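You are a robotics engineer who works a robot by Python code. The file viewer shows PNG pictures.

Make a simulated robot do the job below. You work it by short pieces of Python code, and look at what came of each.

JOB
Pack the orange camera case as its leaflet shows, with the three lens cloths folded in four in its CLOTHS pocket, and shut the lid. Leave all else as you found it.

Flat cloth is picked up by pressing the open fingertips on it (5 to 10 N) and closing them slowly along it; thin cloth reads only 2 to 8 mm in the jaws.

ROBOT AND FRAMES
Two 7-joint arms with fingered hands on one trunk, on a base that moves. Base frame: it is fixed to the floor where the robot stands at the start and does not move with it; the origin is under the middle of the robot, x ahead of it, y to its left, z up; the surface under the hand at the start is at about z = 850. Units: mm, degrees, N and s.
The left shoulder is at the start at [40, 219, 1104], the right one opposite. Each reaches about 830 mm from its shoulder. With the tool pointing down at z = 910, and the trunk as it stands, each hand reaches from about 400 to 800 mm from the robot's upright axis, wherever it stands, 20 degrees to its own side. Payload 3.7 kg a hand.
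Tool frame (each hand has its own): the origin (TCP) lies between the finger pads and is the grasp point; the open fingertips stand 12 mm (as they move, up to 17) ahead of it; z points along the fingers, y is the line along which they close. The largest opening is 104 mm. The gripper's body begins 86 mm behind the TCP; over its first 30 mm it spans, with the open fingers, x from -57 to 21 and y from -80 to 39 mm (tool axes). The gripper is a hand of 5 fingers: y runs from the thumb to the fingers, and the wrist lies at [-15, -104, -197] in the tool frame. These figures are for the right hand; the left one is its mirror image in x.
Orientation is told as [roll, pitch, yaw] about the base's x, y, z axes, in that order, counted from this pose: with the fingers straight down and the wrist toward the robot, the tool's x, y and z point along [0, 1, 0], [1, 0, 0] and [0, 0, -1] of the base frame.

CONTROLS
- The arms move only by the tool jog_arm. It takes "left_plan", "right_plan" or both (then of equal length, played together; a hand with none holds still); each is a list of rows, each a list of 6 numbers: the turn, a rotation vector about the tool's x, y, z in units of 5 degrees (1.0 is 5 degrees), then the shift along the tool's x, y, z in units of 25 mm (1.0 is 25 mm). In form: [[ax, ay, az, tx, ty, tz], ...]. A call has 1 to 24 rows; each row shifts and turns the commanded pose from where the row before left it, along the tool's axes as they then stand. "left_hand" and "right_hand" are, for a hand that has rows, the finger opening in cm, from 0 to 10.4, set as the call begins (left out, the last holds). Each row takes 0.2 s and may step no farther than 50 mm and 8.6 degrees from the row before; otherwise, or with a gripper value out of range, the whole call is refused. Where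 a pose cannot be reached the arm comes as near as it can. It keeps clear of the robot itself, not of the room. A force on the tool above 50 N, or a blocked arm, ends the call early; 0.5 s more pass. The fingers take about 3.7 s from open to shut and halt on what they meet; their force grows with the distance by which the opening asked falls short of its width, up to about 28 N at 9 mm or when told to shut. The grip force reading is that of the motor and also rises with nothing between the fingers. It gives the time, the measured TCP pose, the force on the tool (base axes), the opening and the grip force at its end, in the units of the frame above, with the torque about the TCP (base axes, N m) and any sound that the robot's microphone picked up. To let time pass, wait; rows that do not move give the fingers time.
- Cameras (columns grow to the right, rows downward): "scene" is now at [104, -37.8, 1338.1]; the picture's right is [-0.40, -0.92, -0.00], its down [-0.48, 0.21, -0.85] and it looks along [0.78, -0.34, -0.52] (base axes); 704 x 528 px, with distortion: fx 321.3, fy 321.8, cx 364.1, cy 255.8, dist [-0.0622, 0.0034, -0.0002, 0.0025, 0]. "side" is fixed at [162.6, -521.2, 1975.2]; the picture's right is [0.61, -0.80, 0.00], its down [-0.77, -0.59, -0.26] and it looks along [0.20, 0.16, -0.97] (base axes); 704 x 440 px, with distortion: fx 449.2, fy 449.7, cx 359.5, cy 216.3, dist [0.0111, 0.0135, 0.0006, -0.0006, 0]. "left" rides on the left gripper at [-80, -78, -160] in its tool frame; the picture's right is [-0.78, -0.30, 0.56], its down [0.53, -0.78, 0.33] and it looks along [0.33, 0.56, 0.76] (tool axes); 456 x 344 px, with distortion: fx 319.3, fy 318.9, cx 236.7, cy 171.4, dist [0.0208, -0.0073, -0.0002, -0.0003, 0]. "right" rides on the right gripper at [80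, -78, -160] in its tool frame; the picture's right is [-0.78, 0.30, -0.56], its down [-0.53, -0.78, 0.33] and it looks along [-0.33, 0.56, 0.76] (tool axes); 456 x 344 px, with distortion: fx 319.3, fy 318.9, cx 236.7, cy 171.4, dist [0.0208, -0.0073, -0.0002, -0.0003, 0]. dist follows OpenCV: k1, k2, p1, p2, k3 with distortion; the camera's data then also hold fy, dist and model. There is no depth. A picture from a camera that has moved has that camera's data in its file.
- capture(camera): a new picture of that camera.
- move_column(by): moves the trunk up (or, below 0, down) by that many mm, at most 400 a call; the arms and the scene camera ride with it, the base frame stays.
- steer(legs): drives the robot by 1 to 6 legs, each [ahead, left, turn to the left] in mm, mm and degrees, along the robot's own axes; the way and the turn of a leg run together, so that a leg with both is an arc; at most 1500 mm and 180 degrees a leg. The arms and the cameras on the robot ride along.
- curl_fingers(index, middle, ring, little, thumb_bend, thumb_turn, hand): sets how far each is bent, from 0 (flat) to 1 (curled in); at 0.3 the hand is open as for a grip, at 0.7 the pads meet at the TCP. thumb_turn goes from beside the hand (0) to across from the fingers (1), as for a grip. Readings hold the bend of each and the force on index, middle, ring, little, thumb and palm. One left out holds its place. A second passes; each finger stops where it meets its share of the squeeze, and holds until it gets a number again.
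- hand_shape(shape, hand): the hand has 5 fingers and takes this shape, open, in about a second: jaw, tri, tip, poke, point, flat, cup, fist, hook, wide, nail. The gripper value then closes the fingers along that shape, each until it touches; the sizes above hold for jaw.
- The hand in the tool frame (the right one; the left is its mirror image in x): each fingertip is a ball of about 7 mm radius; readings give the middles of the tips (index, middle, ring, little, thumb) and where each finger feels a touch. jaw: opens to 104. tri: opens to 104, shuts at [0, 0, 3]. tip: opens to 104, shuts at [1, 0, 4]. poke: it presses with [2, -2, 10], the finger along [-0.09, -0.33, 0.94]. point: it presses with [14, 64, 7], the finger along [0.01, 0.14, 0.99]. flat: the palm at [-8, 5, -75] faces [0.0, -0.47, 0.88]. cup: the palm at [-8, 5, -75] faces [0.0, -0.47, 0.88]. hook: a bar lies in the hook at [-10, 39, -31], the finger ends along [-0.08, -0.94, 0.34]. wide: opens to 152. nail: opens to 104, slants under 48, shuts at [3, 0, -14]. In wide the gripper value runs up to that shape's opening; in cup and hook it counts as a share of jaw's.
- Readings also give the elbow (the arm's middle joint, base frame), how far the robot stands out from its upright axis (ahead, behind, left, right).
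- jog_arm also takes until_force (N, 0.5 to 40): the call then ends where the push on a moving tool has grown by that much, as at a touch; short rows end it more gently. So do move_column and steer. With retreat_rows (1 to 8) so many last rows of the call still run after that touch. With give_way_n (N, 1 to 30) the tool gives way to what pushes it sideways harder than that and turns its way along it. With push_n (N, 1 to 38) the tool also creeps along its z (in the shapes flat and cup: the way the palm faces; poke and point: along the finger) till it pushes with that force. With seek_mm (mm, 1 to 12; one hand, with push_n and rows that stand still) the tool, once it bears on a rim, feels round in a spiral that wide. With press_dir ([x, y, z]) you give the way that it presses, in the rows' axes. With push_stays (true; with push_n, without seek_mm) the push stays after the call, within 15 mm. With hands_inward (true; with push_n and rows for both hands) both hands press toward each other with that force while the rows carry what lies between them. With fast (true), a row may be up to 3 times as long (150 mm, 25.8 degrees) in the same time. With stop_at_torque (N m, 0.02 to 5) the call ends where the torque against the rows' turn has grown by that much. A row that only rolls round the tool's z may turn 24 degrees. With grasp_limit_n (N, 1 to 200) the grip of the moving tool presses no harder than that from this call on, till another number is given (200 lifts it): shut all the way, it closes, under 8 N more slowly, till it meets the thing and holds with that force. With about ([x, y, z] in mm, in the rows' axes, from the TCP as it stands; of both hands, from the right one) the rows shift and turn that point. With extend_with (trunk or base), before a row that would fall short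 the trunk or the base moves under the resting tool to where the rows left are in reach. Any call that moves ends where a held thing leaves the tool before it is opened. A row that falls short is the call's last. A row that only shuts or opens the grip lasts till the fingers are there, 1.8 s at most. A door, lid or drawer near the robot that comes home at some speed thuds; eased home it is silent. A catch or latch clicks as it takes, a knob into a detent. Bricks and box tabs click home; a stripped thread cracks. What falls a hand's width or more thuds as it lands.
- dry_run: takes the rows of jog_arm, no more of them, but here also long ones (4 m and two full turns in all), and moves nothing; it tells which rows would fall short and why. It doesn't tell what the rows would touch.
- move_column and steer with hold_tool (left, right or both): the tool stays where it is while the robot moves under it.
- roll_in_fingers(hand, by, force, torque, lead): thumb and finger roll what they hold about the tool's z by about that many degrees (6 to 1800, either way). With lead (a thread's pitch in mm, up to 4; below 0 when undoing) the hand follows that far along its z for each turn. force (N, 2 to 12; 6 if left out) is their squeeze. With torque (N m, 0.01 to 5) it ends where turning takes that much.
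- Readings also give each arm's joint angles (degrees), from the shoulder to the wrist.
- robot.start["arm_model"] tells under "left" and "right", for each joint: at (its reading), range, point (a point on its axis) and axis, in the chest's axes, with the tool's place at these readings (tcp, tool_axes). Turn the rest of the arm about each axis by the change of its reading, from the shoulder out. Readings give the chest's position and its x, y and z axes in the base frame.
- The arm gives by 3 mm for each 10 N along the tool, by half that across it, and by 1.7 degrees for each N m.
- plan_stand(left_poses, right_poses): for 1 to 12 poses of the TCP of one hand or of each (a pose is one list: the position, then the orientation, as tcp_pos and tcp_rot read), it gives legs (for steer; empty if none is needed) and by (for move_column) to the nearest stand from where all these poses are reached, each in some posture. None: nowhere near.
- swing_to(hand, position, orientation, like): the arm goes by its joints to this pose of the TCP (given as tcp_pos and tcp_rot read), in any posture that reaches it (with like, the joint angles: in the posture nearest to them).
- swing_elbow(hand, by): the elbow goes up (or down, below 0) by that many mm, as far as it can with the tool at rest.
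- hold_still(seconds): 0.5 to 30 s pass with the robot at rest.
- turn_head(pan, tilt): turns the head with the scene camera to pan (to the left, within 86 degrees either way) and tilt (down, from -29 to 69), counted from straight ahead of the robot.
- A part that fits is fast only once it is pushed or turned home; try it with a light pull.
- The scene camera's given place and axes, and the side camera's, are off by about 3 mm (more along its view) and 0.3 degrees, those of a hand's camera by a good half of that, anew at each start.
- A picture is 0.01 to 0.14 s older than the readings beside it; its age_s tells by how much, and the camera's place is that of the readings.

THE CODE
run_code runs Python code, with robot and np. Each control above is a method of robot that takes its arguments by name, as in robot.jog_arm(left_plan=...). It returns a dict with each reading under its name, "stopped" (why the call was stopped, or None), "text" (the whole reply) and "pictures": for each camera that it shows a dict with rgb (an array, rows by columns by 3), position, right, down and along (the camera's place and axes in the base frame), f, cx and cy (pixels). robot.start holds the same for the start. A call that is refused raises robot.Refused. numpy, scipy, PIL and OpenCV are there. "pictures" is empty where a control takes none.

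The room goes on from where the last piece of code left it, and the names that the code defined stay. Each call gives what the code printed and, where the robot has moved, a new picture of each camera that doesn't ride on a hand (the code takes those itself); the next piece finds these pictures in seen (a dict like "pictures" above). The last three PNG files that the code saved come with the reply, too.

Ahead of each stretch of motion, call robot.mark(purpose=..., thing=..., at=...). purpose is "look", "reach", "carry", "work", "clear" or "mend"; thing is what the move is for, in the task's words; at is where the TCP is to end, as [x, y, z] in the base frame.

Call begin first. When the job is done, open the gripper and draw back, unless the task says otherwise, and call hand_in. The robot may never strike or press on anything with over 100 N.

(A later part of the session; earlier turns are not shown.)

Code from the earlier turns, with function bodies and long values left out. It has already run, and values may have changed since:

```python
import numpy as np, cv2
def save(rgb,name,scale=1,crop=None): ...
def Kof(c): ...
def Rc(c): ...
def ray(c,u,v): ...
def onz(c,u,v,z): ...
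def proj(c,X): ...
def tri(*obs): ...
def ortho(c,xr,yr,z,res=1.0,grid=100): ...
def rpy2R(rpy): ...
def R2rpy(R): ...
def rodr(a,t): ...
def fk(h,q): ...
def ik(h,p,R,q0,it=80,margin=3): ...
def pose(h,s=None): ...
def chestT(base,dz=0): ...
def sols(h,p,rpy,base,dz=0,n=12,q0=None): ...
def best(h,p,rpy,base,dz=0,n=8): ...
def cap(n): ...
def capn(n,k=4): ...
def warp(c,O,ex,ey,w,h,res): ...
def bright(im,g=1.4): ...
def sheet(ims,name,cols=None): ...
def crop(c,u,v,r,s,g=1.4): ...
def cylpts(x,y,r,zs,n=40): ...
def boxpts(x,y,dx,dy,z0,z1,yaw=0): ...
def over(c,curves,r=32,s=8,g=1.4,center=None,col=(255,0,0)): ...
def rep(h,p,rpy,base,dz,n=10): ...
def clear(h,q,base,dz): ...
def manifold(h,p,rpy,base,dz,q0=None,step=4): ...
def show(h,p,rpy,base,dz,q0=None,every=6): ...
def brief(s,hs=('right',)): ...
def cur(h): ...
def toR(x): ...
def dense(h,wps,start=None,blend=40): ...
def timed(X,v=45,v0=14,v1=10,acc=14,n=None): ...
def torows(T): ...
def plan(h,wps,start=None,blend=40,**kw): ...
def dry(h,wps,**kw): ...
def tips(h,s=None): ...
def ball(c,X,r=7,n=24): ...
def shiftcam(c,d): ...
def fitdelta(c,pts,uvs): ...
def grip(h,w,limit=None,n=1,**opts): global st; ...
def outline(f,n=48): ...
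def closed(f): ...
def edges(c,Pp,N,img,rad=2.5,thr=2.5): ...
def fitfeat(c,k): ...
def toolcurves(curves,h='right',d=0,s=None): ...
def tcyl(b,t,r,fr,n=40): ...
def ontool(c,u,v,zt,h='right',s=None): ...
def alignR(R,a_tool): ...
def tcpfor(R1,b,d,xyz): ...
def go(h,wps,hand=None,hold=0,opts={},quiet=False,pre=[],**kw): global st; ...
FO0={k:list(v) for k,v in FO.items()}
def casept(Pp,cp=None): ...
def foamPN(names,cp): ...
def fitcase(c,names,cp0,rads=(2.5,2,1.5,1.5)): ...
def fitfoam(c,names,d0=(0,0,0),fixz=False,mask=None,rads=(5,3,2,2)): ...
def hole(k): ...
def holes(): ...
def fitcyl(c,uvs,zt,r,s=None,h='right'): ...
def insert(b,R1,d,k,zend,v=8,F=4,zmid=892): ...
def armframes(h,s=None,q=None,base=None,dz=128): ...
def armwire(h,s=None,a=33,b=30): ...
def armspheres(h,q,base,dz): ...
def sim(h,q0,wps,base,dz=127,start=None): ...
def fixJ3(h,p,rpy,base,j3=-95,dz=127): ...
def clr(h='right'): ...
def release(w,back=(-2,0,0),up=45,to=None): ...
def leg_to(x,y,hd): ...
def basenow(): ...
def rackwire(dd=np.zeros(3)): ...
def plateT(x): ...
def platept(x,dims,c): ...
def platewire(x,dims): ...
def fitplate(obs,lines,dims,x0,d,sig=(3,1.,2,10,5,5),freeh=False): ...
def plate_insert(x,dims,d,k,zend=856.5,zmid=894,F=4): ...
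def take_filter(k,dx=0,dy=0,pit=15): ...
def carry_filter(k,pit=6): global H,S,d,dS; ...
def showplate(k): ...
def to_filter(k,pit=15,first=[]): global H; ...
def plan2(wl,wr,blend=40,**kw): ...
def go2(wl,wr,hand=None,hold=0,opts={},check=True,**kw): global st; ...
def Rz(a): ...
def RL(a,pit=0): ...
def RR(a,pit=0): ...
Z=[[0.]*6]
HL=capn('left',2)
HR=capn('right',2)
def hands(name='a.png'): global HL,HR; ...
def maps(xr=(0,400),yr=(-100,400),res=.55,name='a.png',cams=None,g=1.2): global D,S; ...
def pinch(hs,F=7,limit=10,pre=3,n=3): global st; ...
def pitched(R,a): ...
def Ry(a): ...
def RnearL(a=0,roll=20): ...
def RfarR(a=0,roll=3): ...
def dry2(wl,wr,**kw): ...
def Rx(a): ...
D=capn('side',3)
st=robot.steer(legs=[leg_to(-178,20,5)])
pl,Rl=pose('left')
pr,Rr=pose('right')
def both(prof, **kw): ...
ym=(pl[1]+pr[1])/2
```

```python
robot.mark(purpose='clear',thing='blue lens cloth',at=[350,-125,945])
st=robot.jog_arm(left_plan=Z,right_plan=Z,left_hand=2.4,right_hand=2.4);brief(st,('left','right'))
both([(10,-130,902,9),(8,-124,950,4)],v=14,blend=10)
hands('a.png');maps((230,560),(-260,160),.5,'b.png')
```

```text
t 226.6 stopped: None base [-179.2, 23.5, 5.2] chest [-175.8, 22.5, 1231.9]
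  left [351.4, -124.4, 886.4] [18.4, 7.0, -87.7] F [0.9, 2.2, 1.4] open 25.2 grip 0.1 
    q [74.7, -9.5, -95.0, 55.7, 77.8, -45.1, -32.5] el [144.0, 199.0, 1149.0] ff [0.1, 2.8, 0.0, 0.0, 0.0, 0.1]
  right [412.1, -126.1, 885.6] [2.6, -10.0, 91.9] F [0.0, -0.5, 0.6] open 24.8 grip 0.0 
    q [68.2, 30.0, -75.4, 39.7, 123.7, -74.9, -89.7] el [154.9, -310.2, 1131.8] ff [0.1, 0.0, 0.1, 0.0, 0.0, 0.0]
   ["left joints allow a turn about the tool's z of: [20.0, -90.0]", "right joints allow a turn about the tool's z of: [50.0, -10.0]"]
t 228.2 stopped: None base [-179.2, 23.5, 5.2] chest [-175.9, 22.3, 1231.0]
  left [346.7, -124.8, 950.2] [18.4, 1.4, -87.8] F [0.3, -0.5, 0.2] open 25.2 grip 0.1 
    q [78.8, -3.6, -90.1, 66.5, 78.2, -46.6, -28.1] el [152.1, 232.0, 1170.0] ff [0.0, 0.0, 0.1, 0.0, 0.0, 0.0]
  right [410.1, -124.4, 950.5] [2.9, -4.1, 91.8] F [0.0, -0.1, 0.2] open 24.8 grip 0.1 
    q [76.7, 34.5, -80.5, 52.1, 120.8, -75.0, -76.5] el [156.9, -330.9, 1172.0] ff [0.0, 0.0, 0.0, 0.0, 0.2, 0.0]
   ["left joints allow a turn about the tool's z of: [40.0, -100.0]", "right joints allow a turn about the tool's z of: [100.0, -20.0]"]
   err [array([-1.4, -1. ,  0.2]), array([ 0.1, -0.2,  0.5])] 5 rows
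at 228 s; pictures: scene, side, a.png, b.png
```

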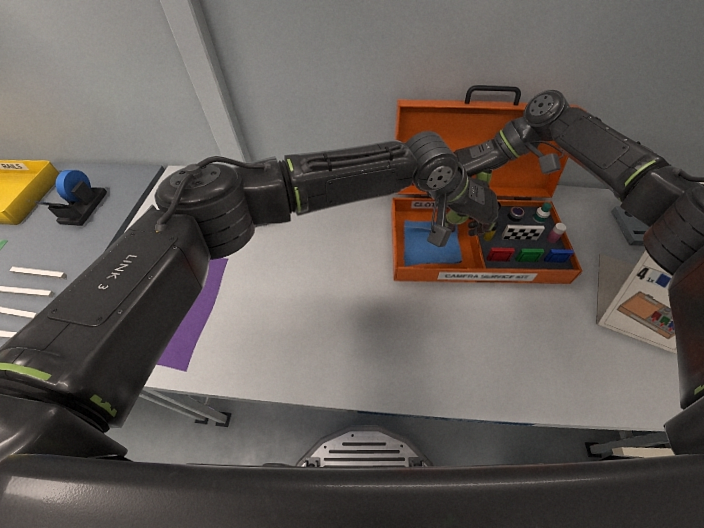

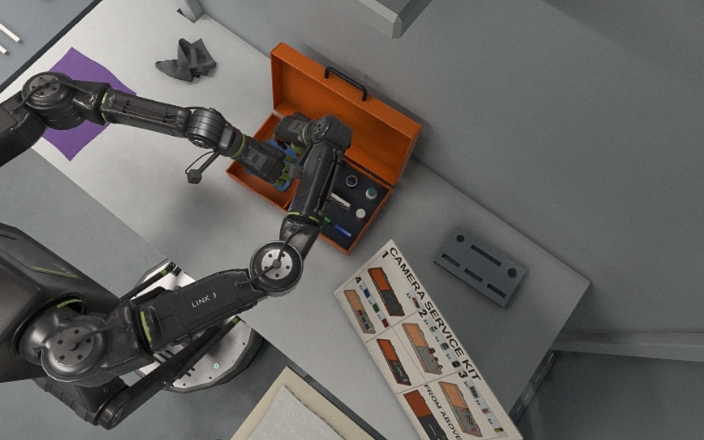

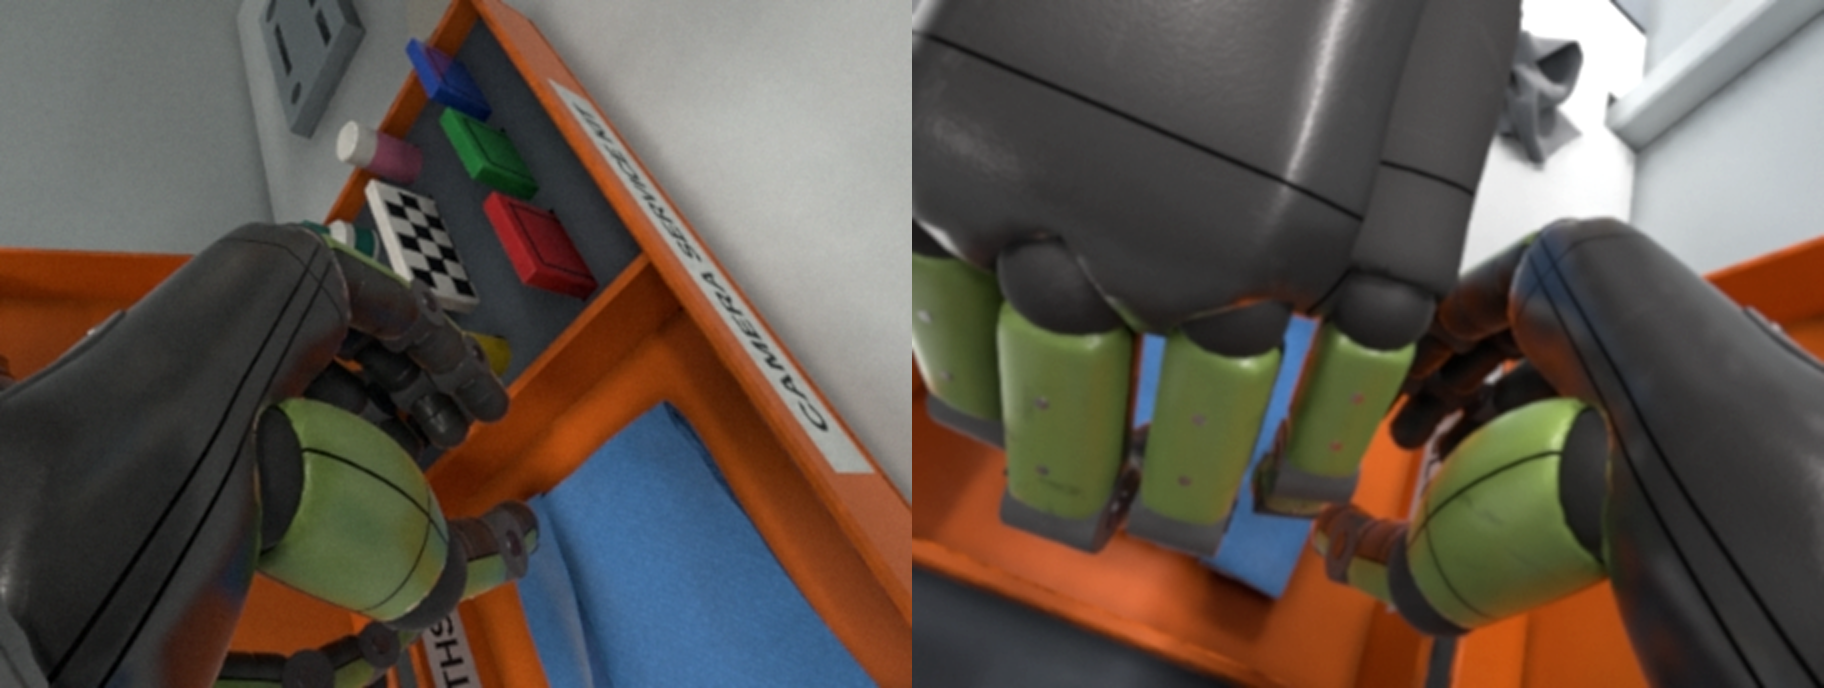

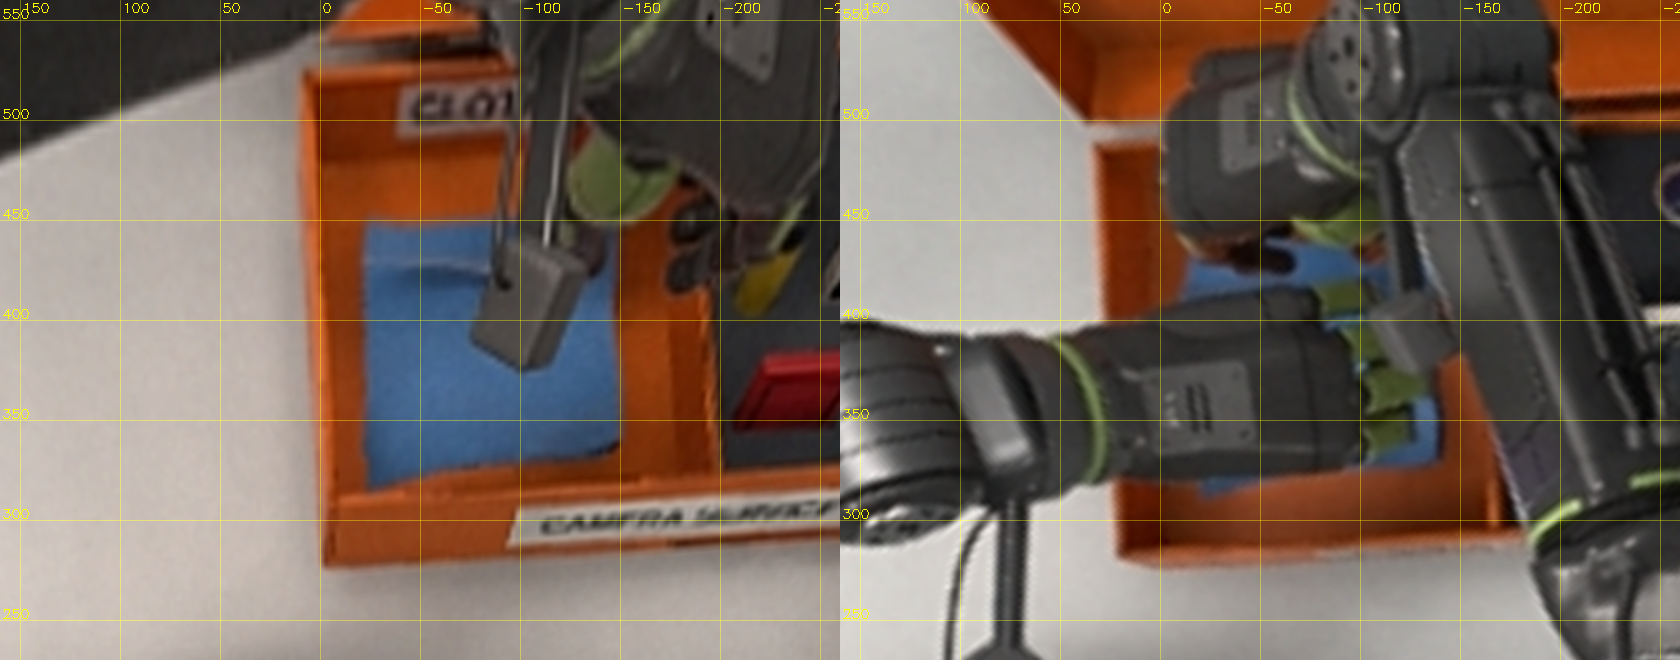

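```python
def RLs(a=0,pit=-2.5): return Rz(a)@rpy2R((0,pit,-8))
def RRs(a=0,pit=-2.5): return Rz(a)@rpy2R((0,pit,8))
bx,by,bh=st['robot x, y, heading']
def rel(x,y,z): 
    bx,by,bh=st['robot x, y, heading'];v=Rz(bh)@np.array([x,y,0.]);return np.array([bx+v[0],by+v[1],z])
robot.mark(purpose='reach',thing='purple lens cloth',at=[176,597,866])
wl=[((325,-20,965),Rz(15)@pose('left')[1]),(rel(456,114,960),RLs(bh))]
wr=[((390,-122,968),Rz(-10)@pose('right')[1]),(rel(456,-94,960),RRs(bh))]
T=plan2(wl,wr)
for (a,Ra),(b,Rb) in zip(T['left'],T['right']):
    ca=a+Ra@[-80,-78,-160];cb=b+Rb@[80,-78,-160]
    print(a.round(),b.round(),round(np.linalg.norm(ca-cb)),round(np.linalg.norm(a+Ra@[20,20,-70]-cb)))
dry2(wl,wr)
```

```text
[ 347. -125.  950.] [ 410. -124.  950.] 205 111
[ 343. -106.  953.] [ 404. -124.  956.] 211 122
[336. -74. 957.] [ 395. -122.  963.] 219 143
[328. -33. 963.] [ 384. -117.  967.] 225 165
[320.  -4. 965.] [ 374. -108.  967.] 215 176
[314.  16. 964.] [364. -99. 966.] 197 182
[308.  36. 964.] [353. -90. 965.] 179 188
[302.  57. 963.] [343. -81. 964.] 160 194
[295.  77. 963.] [333. -72. 964.] 141 198
[289.  97. 962.] [323. -63. 963.] 124 203
[283. 118. 962.] [313. -54. 962.] 107 206
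[277. 138. 961.] [302. -45. 961.] 92 208
[271. 157. 961.] [293. -37. 961.] 82 211
[267. 171. 960.] [287. -32. 960.] 76 213
[265. 178. 960.] [283. -29. 960.] 73 213
14 every row is in reach
left fingertips at the last pose, as now bent (base frame): [[284.0, 171.0, 955.0], [285.0, 188.0, 955.0], [286.0, 204.0, 959.0], [289.0, 219.0, 971.0], [246.0, 179.0, 955.0]]
right fingertips at the last pose, as now bent (base frame): [[300.0, -19.0, 956.0], [304.0, -35.0, 957.0], [309.0, -52.0, 960.0], [313.0, -66.0, 973.0], [263.0, -34.0, 955.0]]
at 228 s; pictures: scene, side
```

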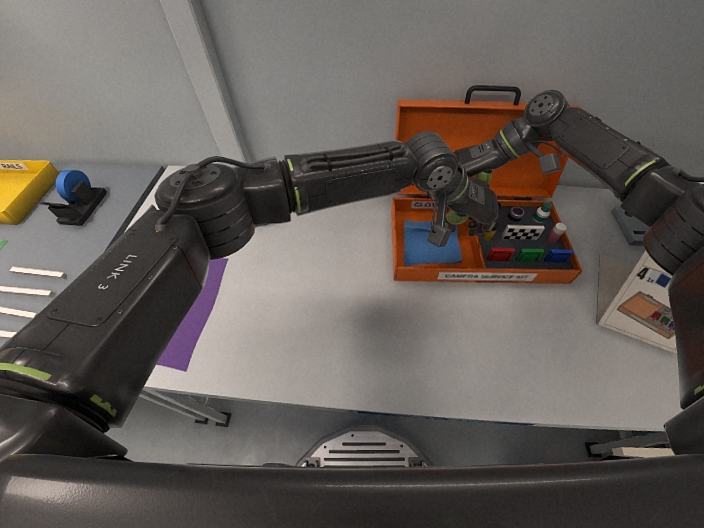

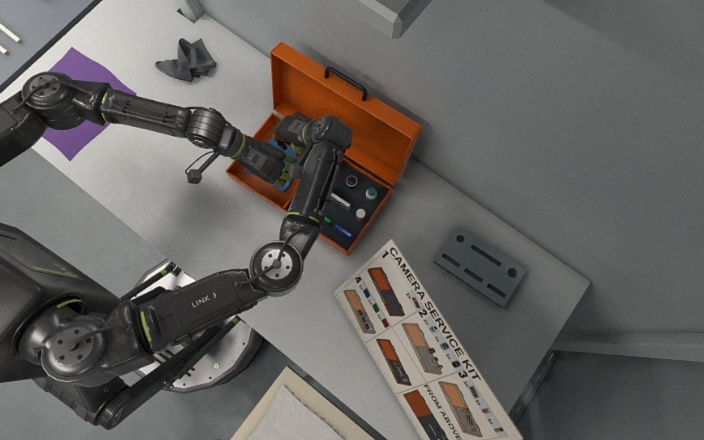

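```python
go2(wl,wr,hand=(3.4,3.4))
S0=capn('scene',3);D0=capn('side',3);HR0=capn('right',2)
st=robot.steer(legs=[leg_to(-280,484,0)]);brief(st,('left','right'))
maps((0,420),(300,700),.5,'a.png');hands('b.png')
sheet([crop(S0,490,230,100,4),crop(D,315,175,100,4)],'c.png')
```

```text
t 232.1 stopped: None base [-179.2, 23.5, 5.2] chest [-177.3, 24.3, 1230.7]
  left [265.7, 178.0, 957.9] [-0.2, -2.3, -3.0] F [0.0, -0.2, 0.1] open 34.4 grip 0.0 
    q [68.9, 44.8, -82.4, 123.7, 36.1, -78.8, 72.9] el [45.8, 473.0, 1147.9] ff [0.0, 0.0, 0.0, 0.1, 0.0, 0.0]
  right [282.1, -29.0, 959.0] [-0.1, -2.5, 13.5] F [0.0, -0.3, 0.3] open 34.0 grip 0.0 
    q [78.6, 40.6, -93.4, 122.8, 37.6, -76.7, 80.5] el [142.0, -361.0, 1180.0] ff [0.0, 0.0, 0.1, 0.0, 0.1, 0.1]
   ["left joints allow a turn about the tool's z of: [230.0, -100.0]", "right joints allow a turn about the tool's z of: [100.0, -230.0]"]
   err [array([ 1.1, -0.4, -2.1]), array([-1.3, -0.2, -1. ])] 14 rows
t 235.6 stopped: None base [-280.7, 485.8, -0.2] chest [-276.8, 487.9, 1230.8]
  left [177.3, 603.1, 958.4] [-0.2, -2.3, -8.0] F [0.1, -0.2, 0.1] open 34.4 grip 0.0 
    q [68.9, 44.9, -82.4, 123.8, 36.1, -78.8, 72.9] el [-14.9, 916.0, 1148.0] ff [0.0, 0.0, 0.1, 0.0, 0.0, 0.0]
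  right [176.1, 394.6, 959.4] [-0.1, -2.5, 8.6] F [-0.1, 0.1, 0.1] open 34.0 grip 0.1 
    q [78.6, 40.6, -93.4, 122.8, 37.6, -76.7, 80.5] el [8.1, 76.1, 1180.0] ff [0.1, 0.0, 0.1, 0.1, 0.1, 0.1]
at 236 s; pictures: scene, side, a.png, b.png, c.png
```

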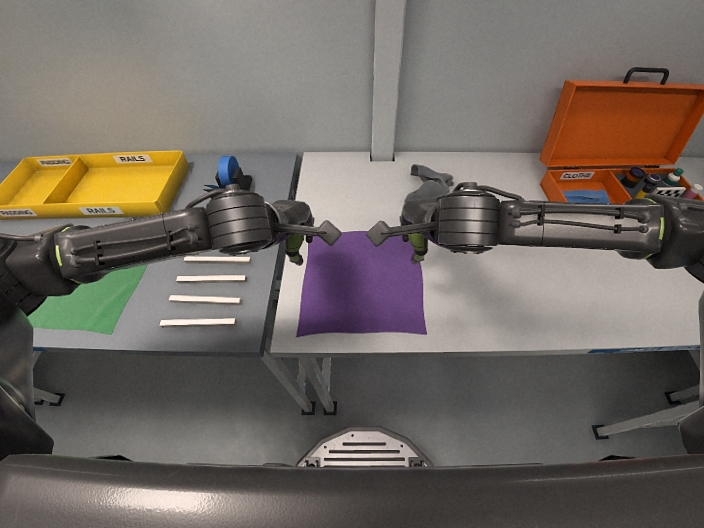

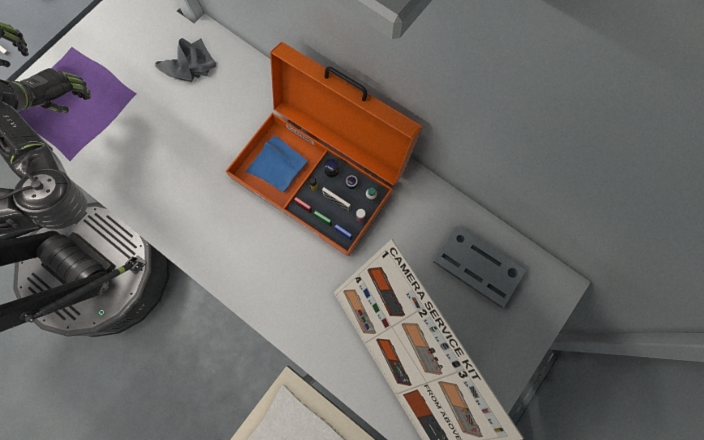

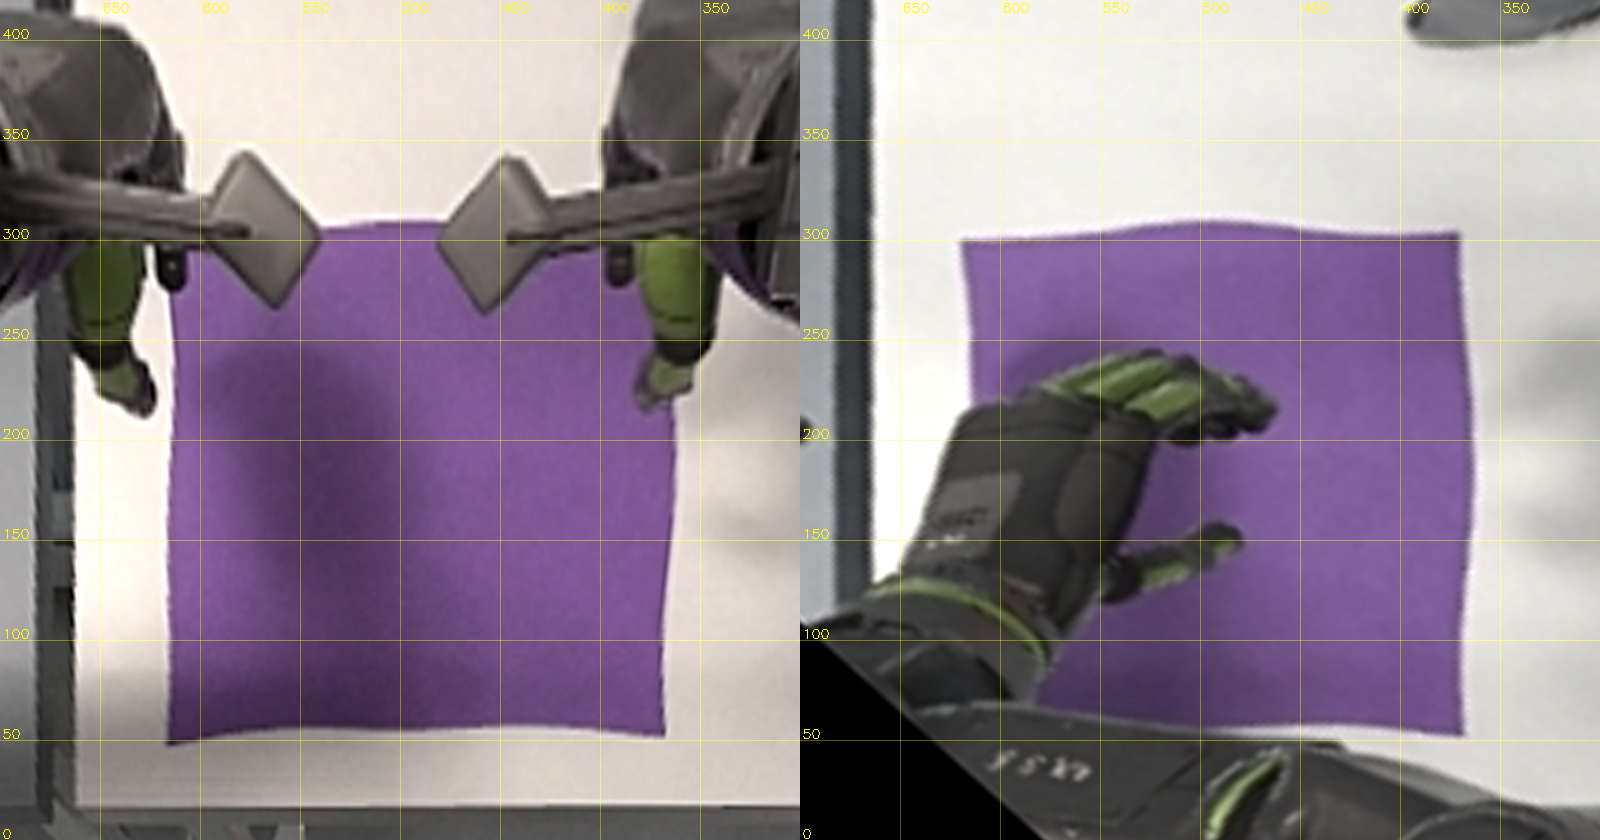

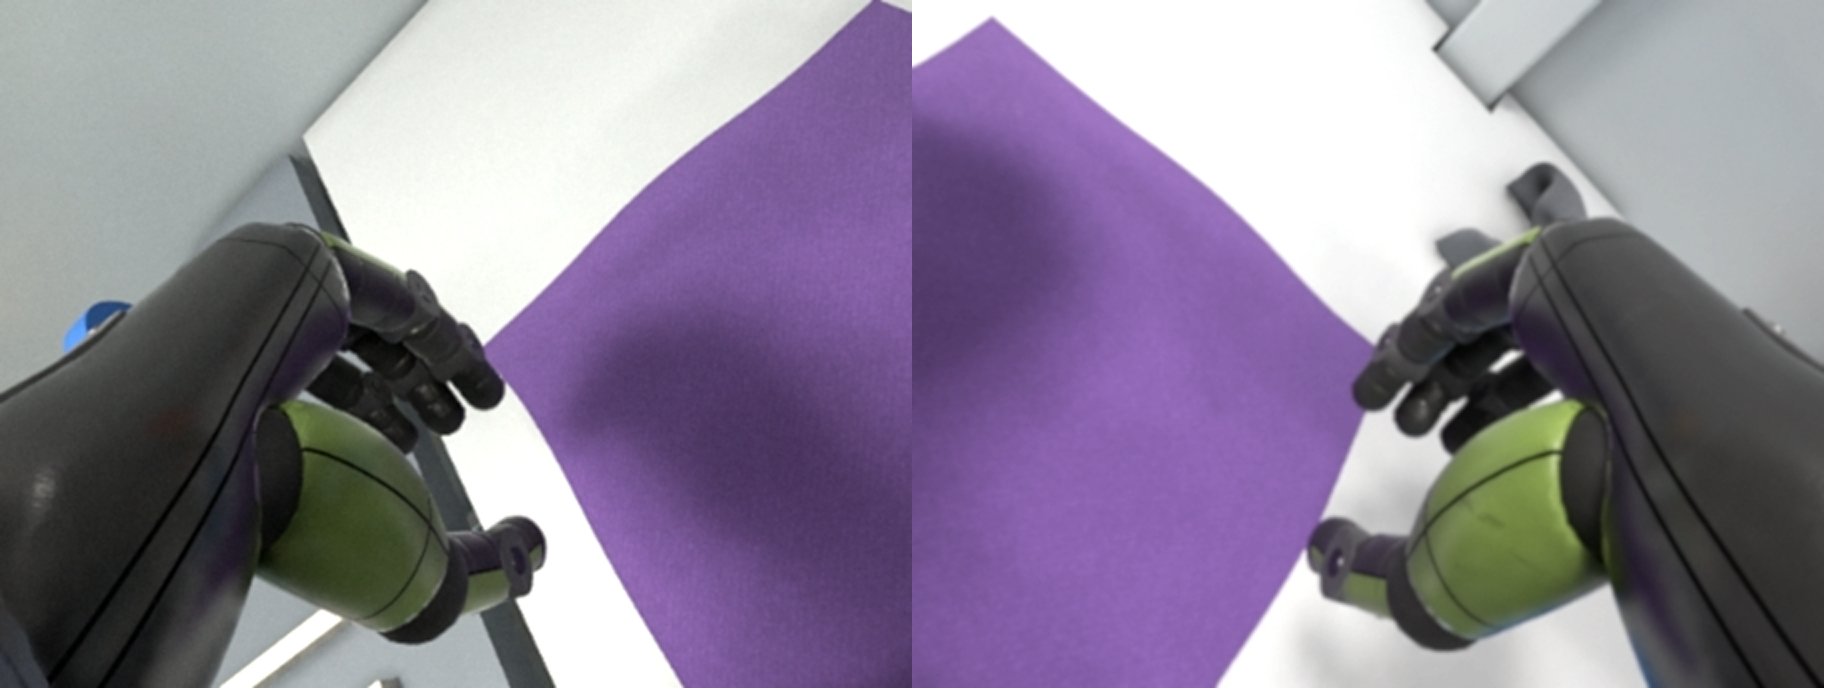

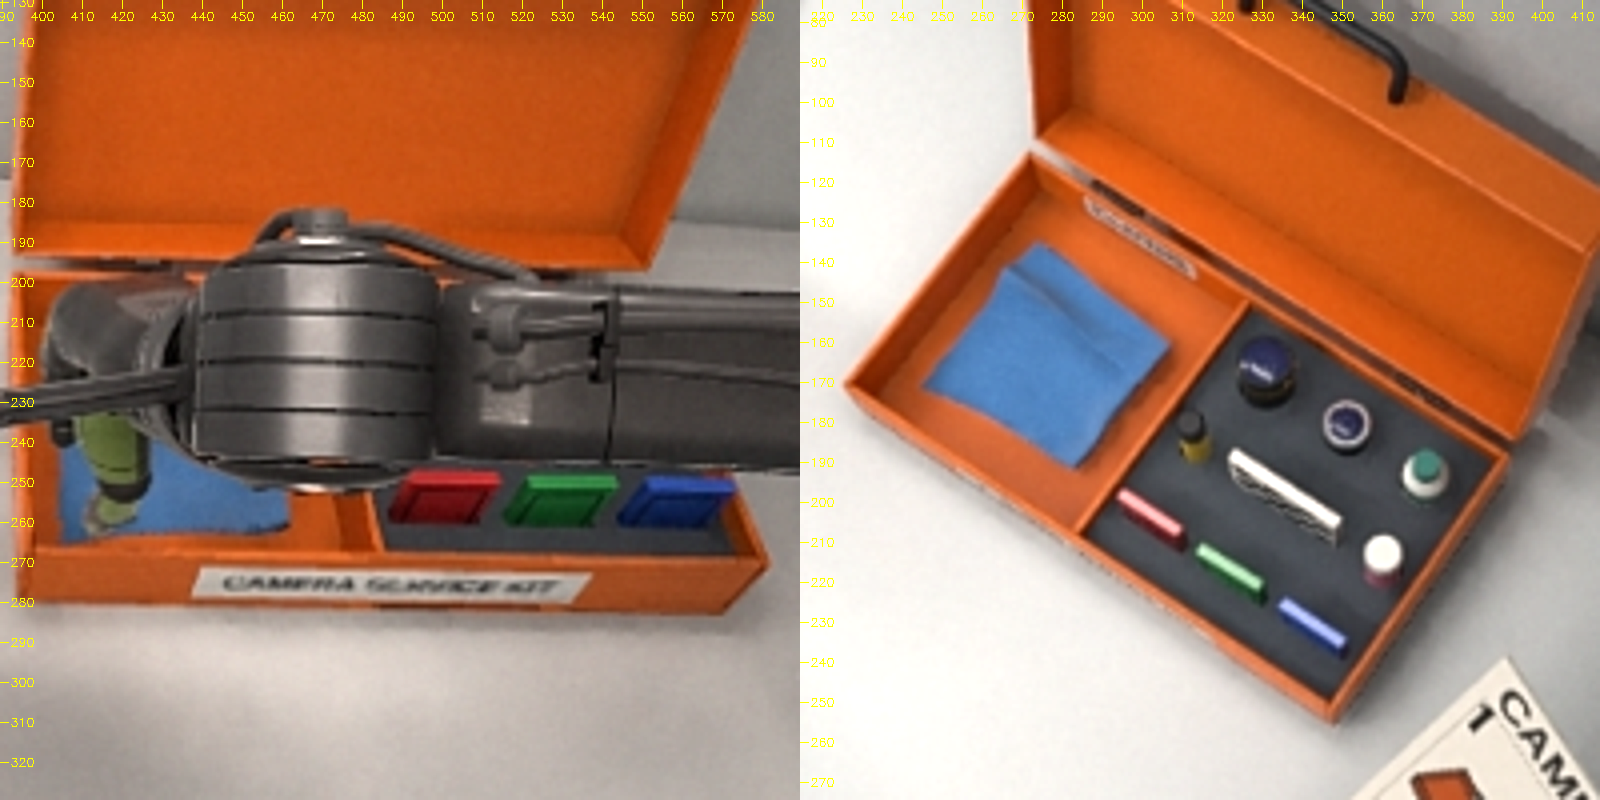

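```python
for nm,c,pts in (('L',HL,[(486/2,346/2),(877/2,1/2)]),('R',HR,[((992-912)/2,18/2),((1378-912)/2,349/2)])):
    print(nm,[onz(c,u-.25,v-.25,851).round(1) for u,v in pts])
sheet([bright(ortho(c,(100,330),(340,650),851,.4,20),1.1) for c in (HL,HR)],'a.png')
```

```text
L [array([299.6, 619.4, 851. ]), array([303.9, 375.1, 851. ])]
R [array([296.8, 614.7, 851. ]), array([300.2, 375.6, 851. ])]
at 236 s; pictures: a.png
```

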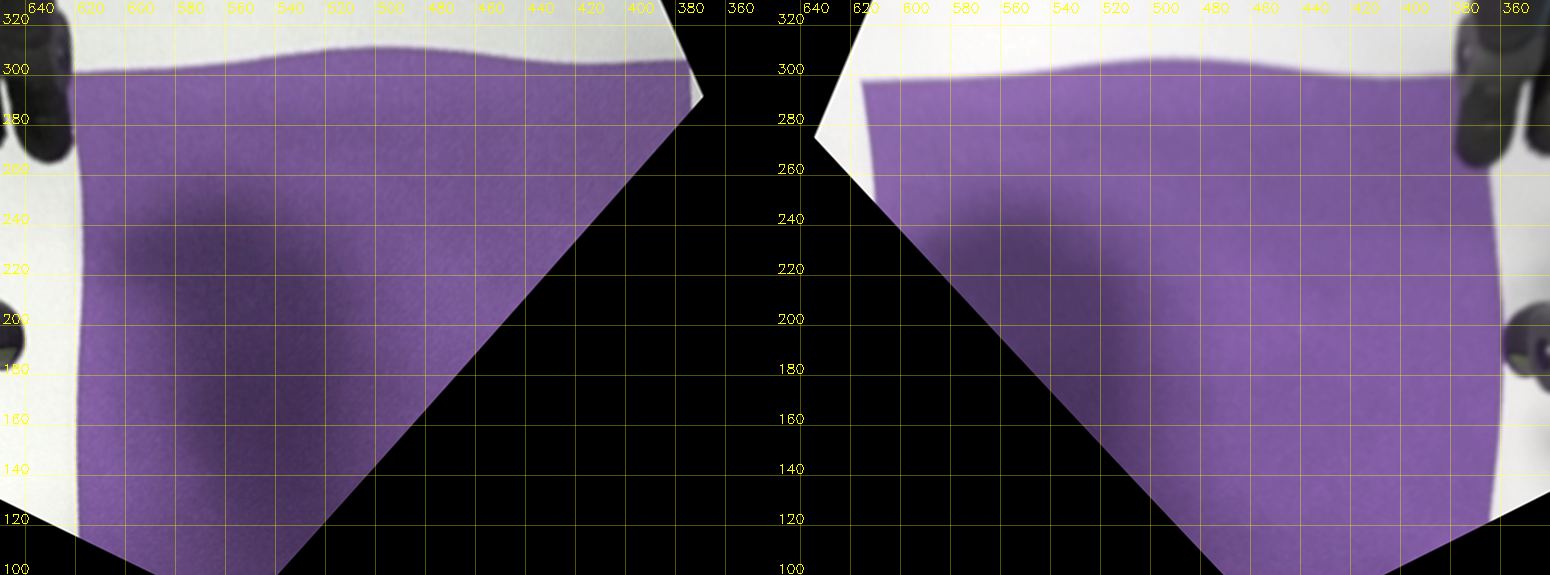

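```python
go2([((177.5,596,900),RLs()),((177.5,596,865),RLs())],[((176,385,900),RRs()),((176,385,865),RRs())],v1=6)
print(tips('left'));print(tips('right'))
if not st['stopped']:
    robot.mark(purpose='work',thing='purple lens cloth (first fold)',at=[177,596,861])
    pinch(('left','right'),F=8,limit=10,pre=4)
hands('a.png');maps((0,420),(300,700),.5,'b.png')
```

```text
t 237.1 stopped: None base [-280.7, 485.8, -0.2] chest [-276.7, 487.1, 1230.4]
  left [177.0, 595.4, 864.9] [0.0, -2.6, -8.0] F [-0.1, 0.1, 0.2] open 34.4 grip 0.0 
    q [59.0, 41.8, -88.4, 115.8, 22.0, -70.5, 76.8] el [-24.9, 902.1, 1102.9] ff [0.0, 0.0, 0.1, 0.0, 0.0, 0.1]
  right [176.1, 384.7, 864.4] [-0.2, -2.5, 8.0] F [0.1, -0.2, 0.3] open 34.0 grip 0.0 
    q [67.8, 39.9, -98.9, 115.4, 23.5, -68.7, 84.0] el [-4.9, 79.1, 1131.9] ff [0.1, 0.1, 0.0, 0.1, 0.0, 0.0]
   ["left joints allow a turn about the tool's z of: [50.0, -110.0]", "right joints allow a turn about the tool's z of: [110.0, -50.0]"]
   err [array([-0.5, -0.6, -0.1]), array([ 0.1, -0.3, -0.6])] 5 rows
[[200.2 586.4 861.7]
 [202.4 602.7 862.1]
 [204.8 619.1 865.6]
 [208.8 633.6 877.7]
 [152.3 598.7 861. ]]
[[199.4 394.2 861.6]
 [201.2 377.1 862. ]
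 [205.  360.8 866. ]
 [208.8 345.3 879.2]
 [152.1 381.2 860.1]]
left pressed [177.7, 594.7, 863.5] [-0.8, 1.3, 11.0]
right pressed [176.4, 385.7, 861.2] [-0.8, -0.8, 8.8]
t 241.8 stopped: None base [-280.7, 485.8, -0.2] chest [-279.5, 487.2, 1230.7]
  left [177.4, 594.2, 862.0] [-0.2, -2.8, -8.1] F [-2.5, -0.1, 7.4] open 0.0 grip 9.8 
    q [58.5, 41.5, -88.1, 114.9, 21.7, -69.7, 76.6] el [-25.0, 901.0, 1101.0] ff [0.0, 0.0, 0.1, 0.0, 0.1, 0.0]
  right [176.3, 385.9, 860.0] [-0.1, -2.6, 8.1] F [-2.1, -0.4, 8.5] open 0.0 grip 10.1 
    q [67.1, 39.6, -98.8, 114.4, 23.0, -67.9, 83.8] el [-5.1, 81.0, 1128.1] ff [0.0, 0.1, 0.1, 0.0, 0.1, 0.0]
   ["left joints allow a turn about the tool's z of: [50.0, -110.0]", "right joints allow a turn about the tool's z of: [110.0, -50.0]"]
left [[-5.1, 3.9, 4.8], [11.8, -1.4, 2.9], [27.5, -0.4, 0.2], [42.0, 2.0, -11.6], [0.7, -2.0, 2.8]]
right [[6.8, 3.9, 3.5], [-12.3, 3.0, 4.1], [-28.5, 1.1, 0.4], [-41.8, 1.9, -12.7], [-2.1, -1.8, 2.9]]
at 242 s; pictures: scene, side, a.png, b.png
```

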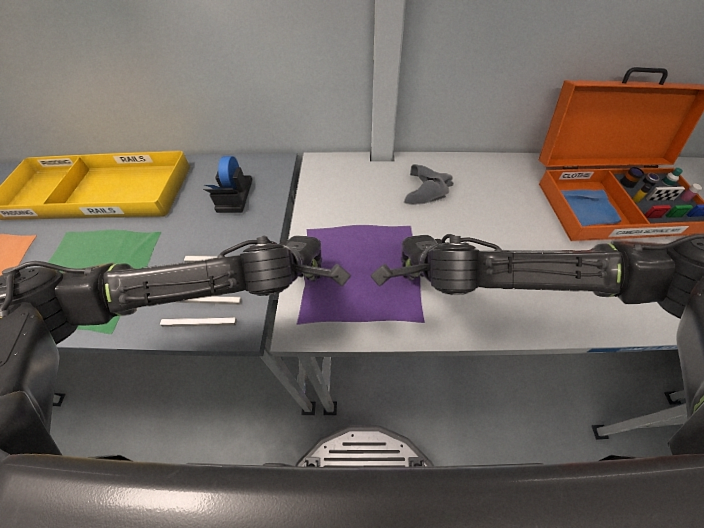

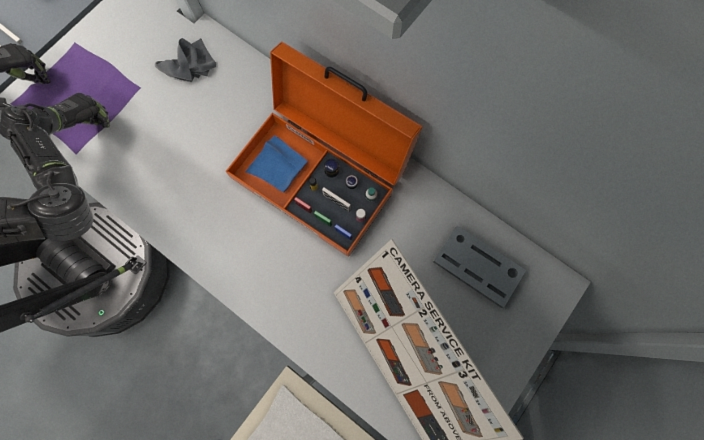

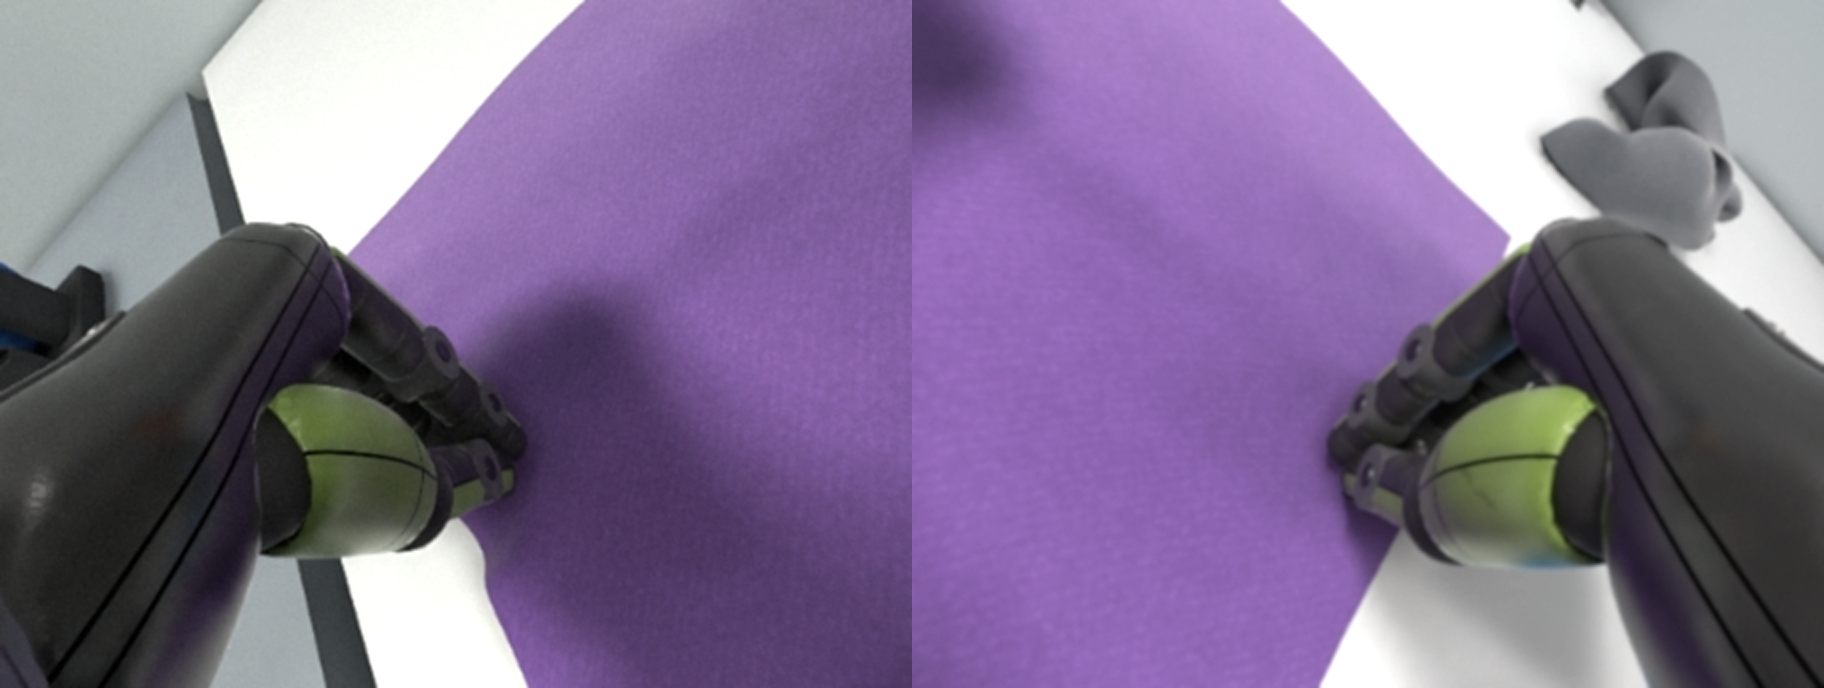

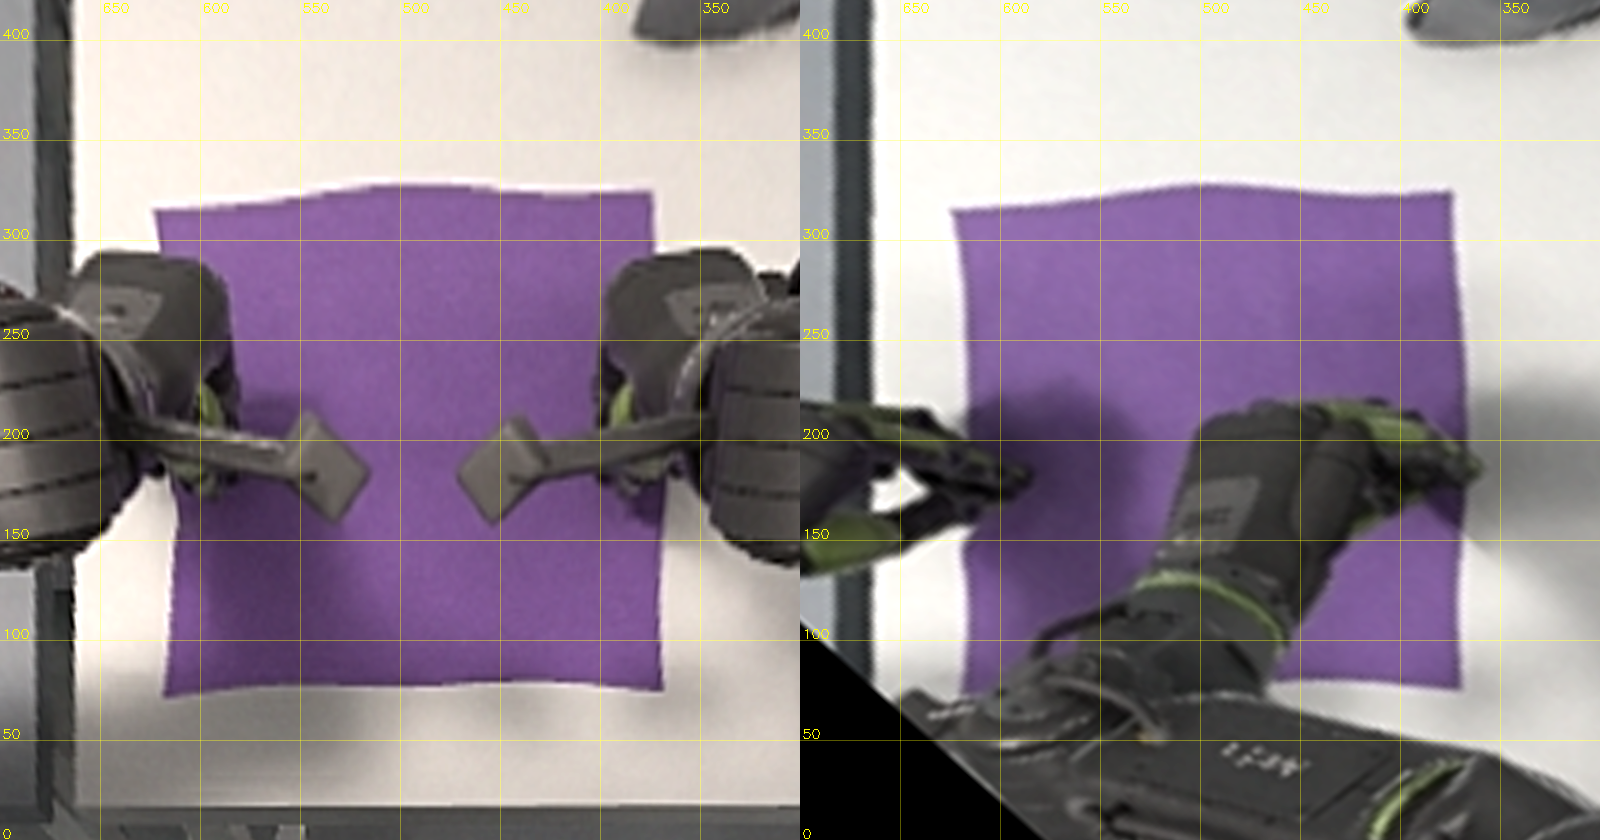

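```python
robot.mark(purpose='mend',thing='purple lens cloth (pinch missed)',at=[196,596,861])
go2([((180,595,873),RLs(0,-1.5)),((196,596,873),RLs(0,-.5))],[((179,386,873),RRs(0,-1.5)),((198,386,873),RRs(0,-.5))],hand=(3.6,3.6),v=8,blend=6,hold=1)
print(tips('left'));print(tips('right'))
print([k for k in st if 'torque' in k],st['left_ft_torque'],st['right_ft_torque'])
hands('a.png');maps((0,420),(300,700),.5,'b.png')
sheet([bright(ortho(c,(130,350),(340,650),851,.4,20),1.1) for c in (HL,HR)],'c.png')
```

```text
t 243.2 stopped: None base [-280.7, 485.8, -0.2] chest [-276.8, 487.1, 1230.7]
  left [196.1, 596.6, 869.5] [0.4, -0.1, -7.7] F [-0.3, -0.3, 0.2] open 34.8 grip 0.0 
    q [61.1, 40.1, -86.7, 111.3, 28.1, -70.0, 72.6] el [-14.9, 895.1, 1109.1] ff [0.0, 0.0, 0.0, 0.0, 0.0, 0.1]
  right [198.1, 384.7, 869.6] [0.2, -0.5, 7.7] F [-0.1, -0.1, 0.4] open 32.8 grip 0.1 
    q [69.4, 38.7, -96.9, 110.6, 29.6, -66.4, 79.7] el [2.1, 84.8, 1137.1] ff [0.1, 0.0, 0.0, 0.1, 0.0, 0.0]
   ["left joints allow a turn about the tool's z of: [210.0, -120.0]", "right joints allow a turn about the tool's z of: [120.0, -50.0]"]
   err [array([ 0.1,  0.6, -3.5]), array([ 0.1, -1.3, -3.4])] 5 rows
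[[219.5 587.  866. ]
 [222.9 604.1 865.3]
 [224.5 621.3 870.5]
 [229.1 635.  882.2]
 [170.2 599.9 866.8]]
[[221.  393.9 864.2]
 [224.5 377.1 866. ]
 [228.1 359.8 870. ]
 [231.7 347.1 881.3]
 [172.5 381.  866.4]]
Traceback (most recent call last):
  File "code102", line 4, in <module>
    print([k for k in st if 'torque' in k],st['left_ft_torque'],st['right_ft_torque'])
                                           ~~^^^^^^^^^^^^^^^^^^
KeyError: 'left_ft_torque'
at 243 s; pictures: scene, side
```

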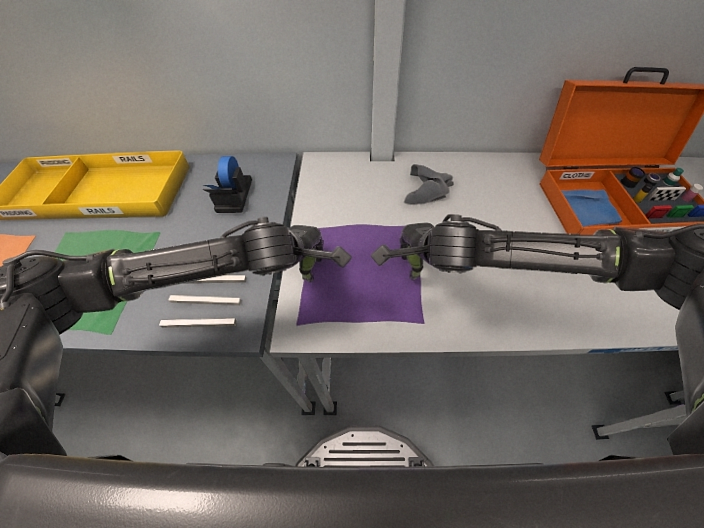

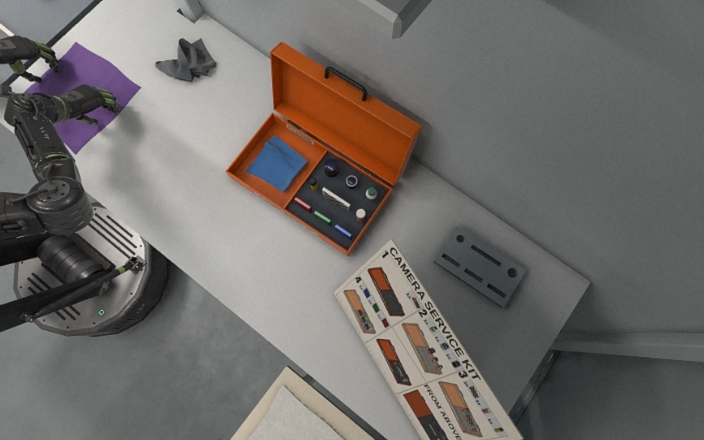

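```python
print(st['text'])
hands('a.png');maps((0,420),(300,700),.5,'b.png')
sheet([bright(ortho(c,(130,350),(340,650),851,.4,20),1.1) for c in (HL,HR)],'c.png')
```

```text
time_s: 243.2
left_tcp_pos: [196.1, 596.6, 869.5]
left_tcp_rot: [0.4, -0.1, -7.7]
left_ft_force: [-0.3, -0.3, 0.2]
left_torque: [0.04, -0.03, 0.03]
left_opening: 34.8
left_grasp_force: 0.0
left_shape: jaw
left_bend: [0.56, 0.56, 0.57, 0.56, 0.56, 1.0]
left_finger forces: [0.0, 0.0, 0.0, 0.0, 0.0, 0.1]
left_fingertips: [[-6.4, 24.5, 3.5], [11.0, 25.5, 4.3], [28.3, 24.8, -0.8], [42.6, 27.6, -12.4], [-0.2, -26.1, 2.7]]
left_joint angles: [61.1, 40.1, -86.7, 111.3, 28.1, -70.0, 72.6]
left_elbow: [-14.9, 895.1, 1109.1]
right_tcp_pos: [198.1, 384.7, 869.6]
right_tcp_rot: [0.2, -0.5, 7.7]
right_ft_force: [-0.1, -0.1, 0.4]
right_torque: [0.01, 0.01, 0.01]
right_opening: 32.8
right_grasp_force: 0.1
right_shape: jaw
right_bend: [0.56, 0.56, 0.56, 0.56, 0.57, 1.0]
right_finger forces: [0.1, 0.0, 0.0, 0.1, 0.0, 0.0]
right_fingertips: [[6.0, 23.9, 5.6], [-11.1, 25.1, 3.8], [-28.7, 26.4, -0.3], [-41.7, 28.4, -11.6], [-0.2, -25.9, 3.0]]
right_joint angles: [69.4, 38.7, -96.9, 110.6, 29.6, -66.4, 79.7]
right_elbow: [2.1, 84.8, 1137.1]
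left joints allow a turn about the tool's z of: [210.0, -120.0]
right joints allow a turn about the tool's z of: [120.0, -50.0]
trunk travel left (down, up): [-469.0, 3.0]
robot x, y, heading: [-280.7, 485.8, -0.2]
stands out: [540.0, 290.0, 470.0, 470.0]
chest position: [-276.8, 487.1, 1230.7]
chest axes: [[1.0, -0.002, -0.0025], [0.002, 1.0, 0.0], [0.0025, 0.0, 1.0]]
head pan, tilt: [-0.1, 54.1]
at 243 s; pictures: a.png, b.png, c.png
```

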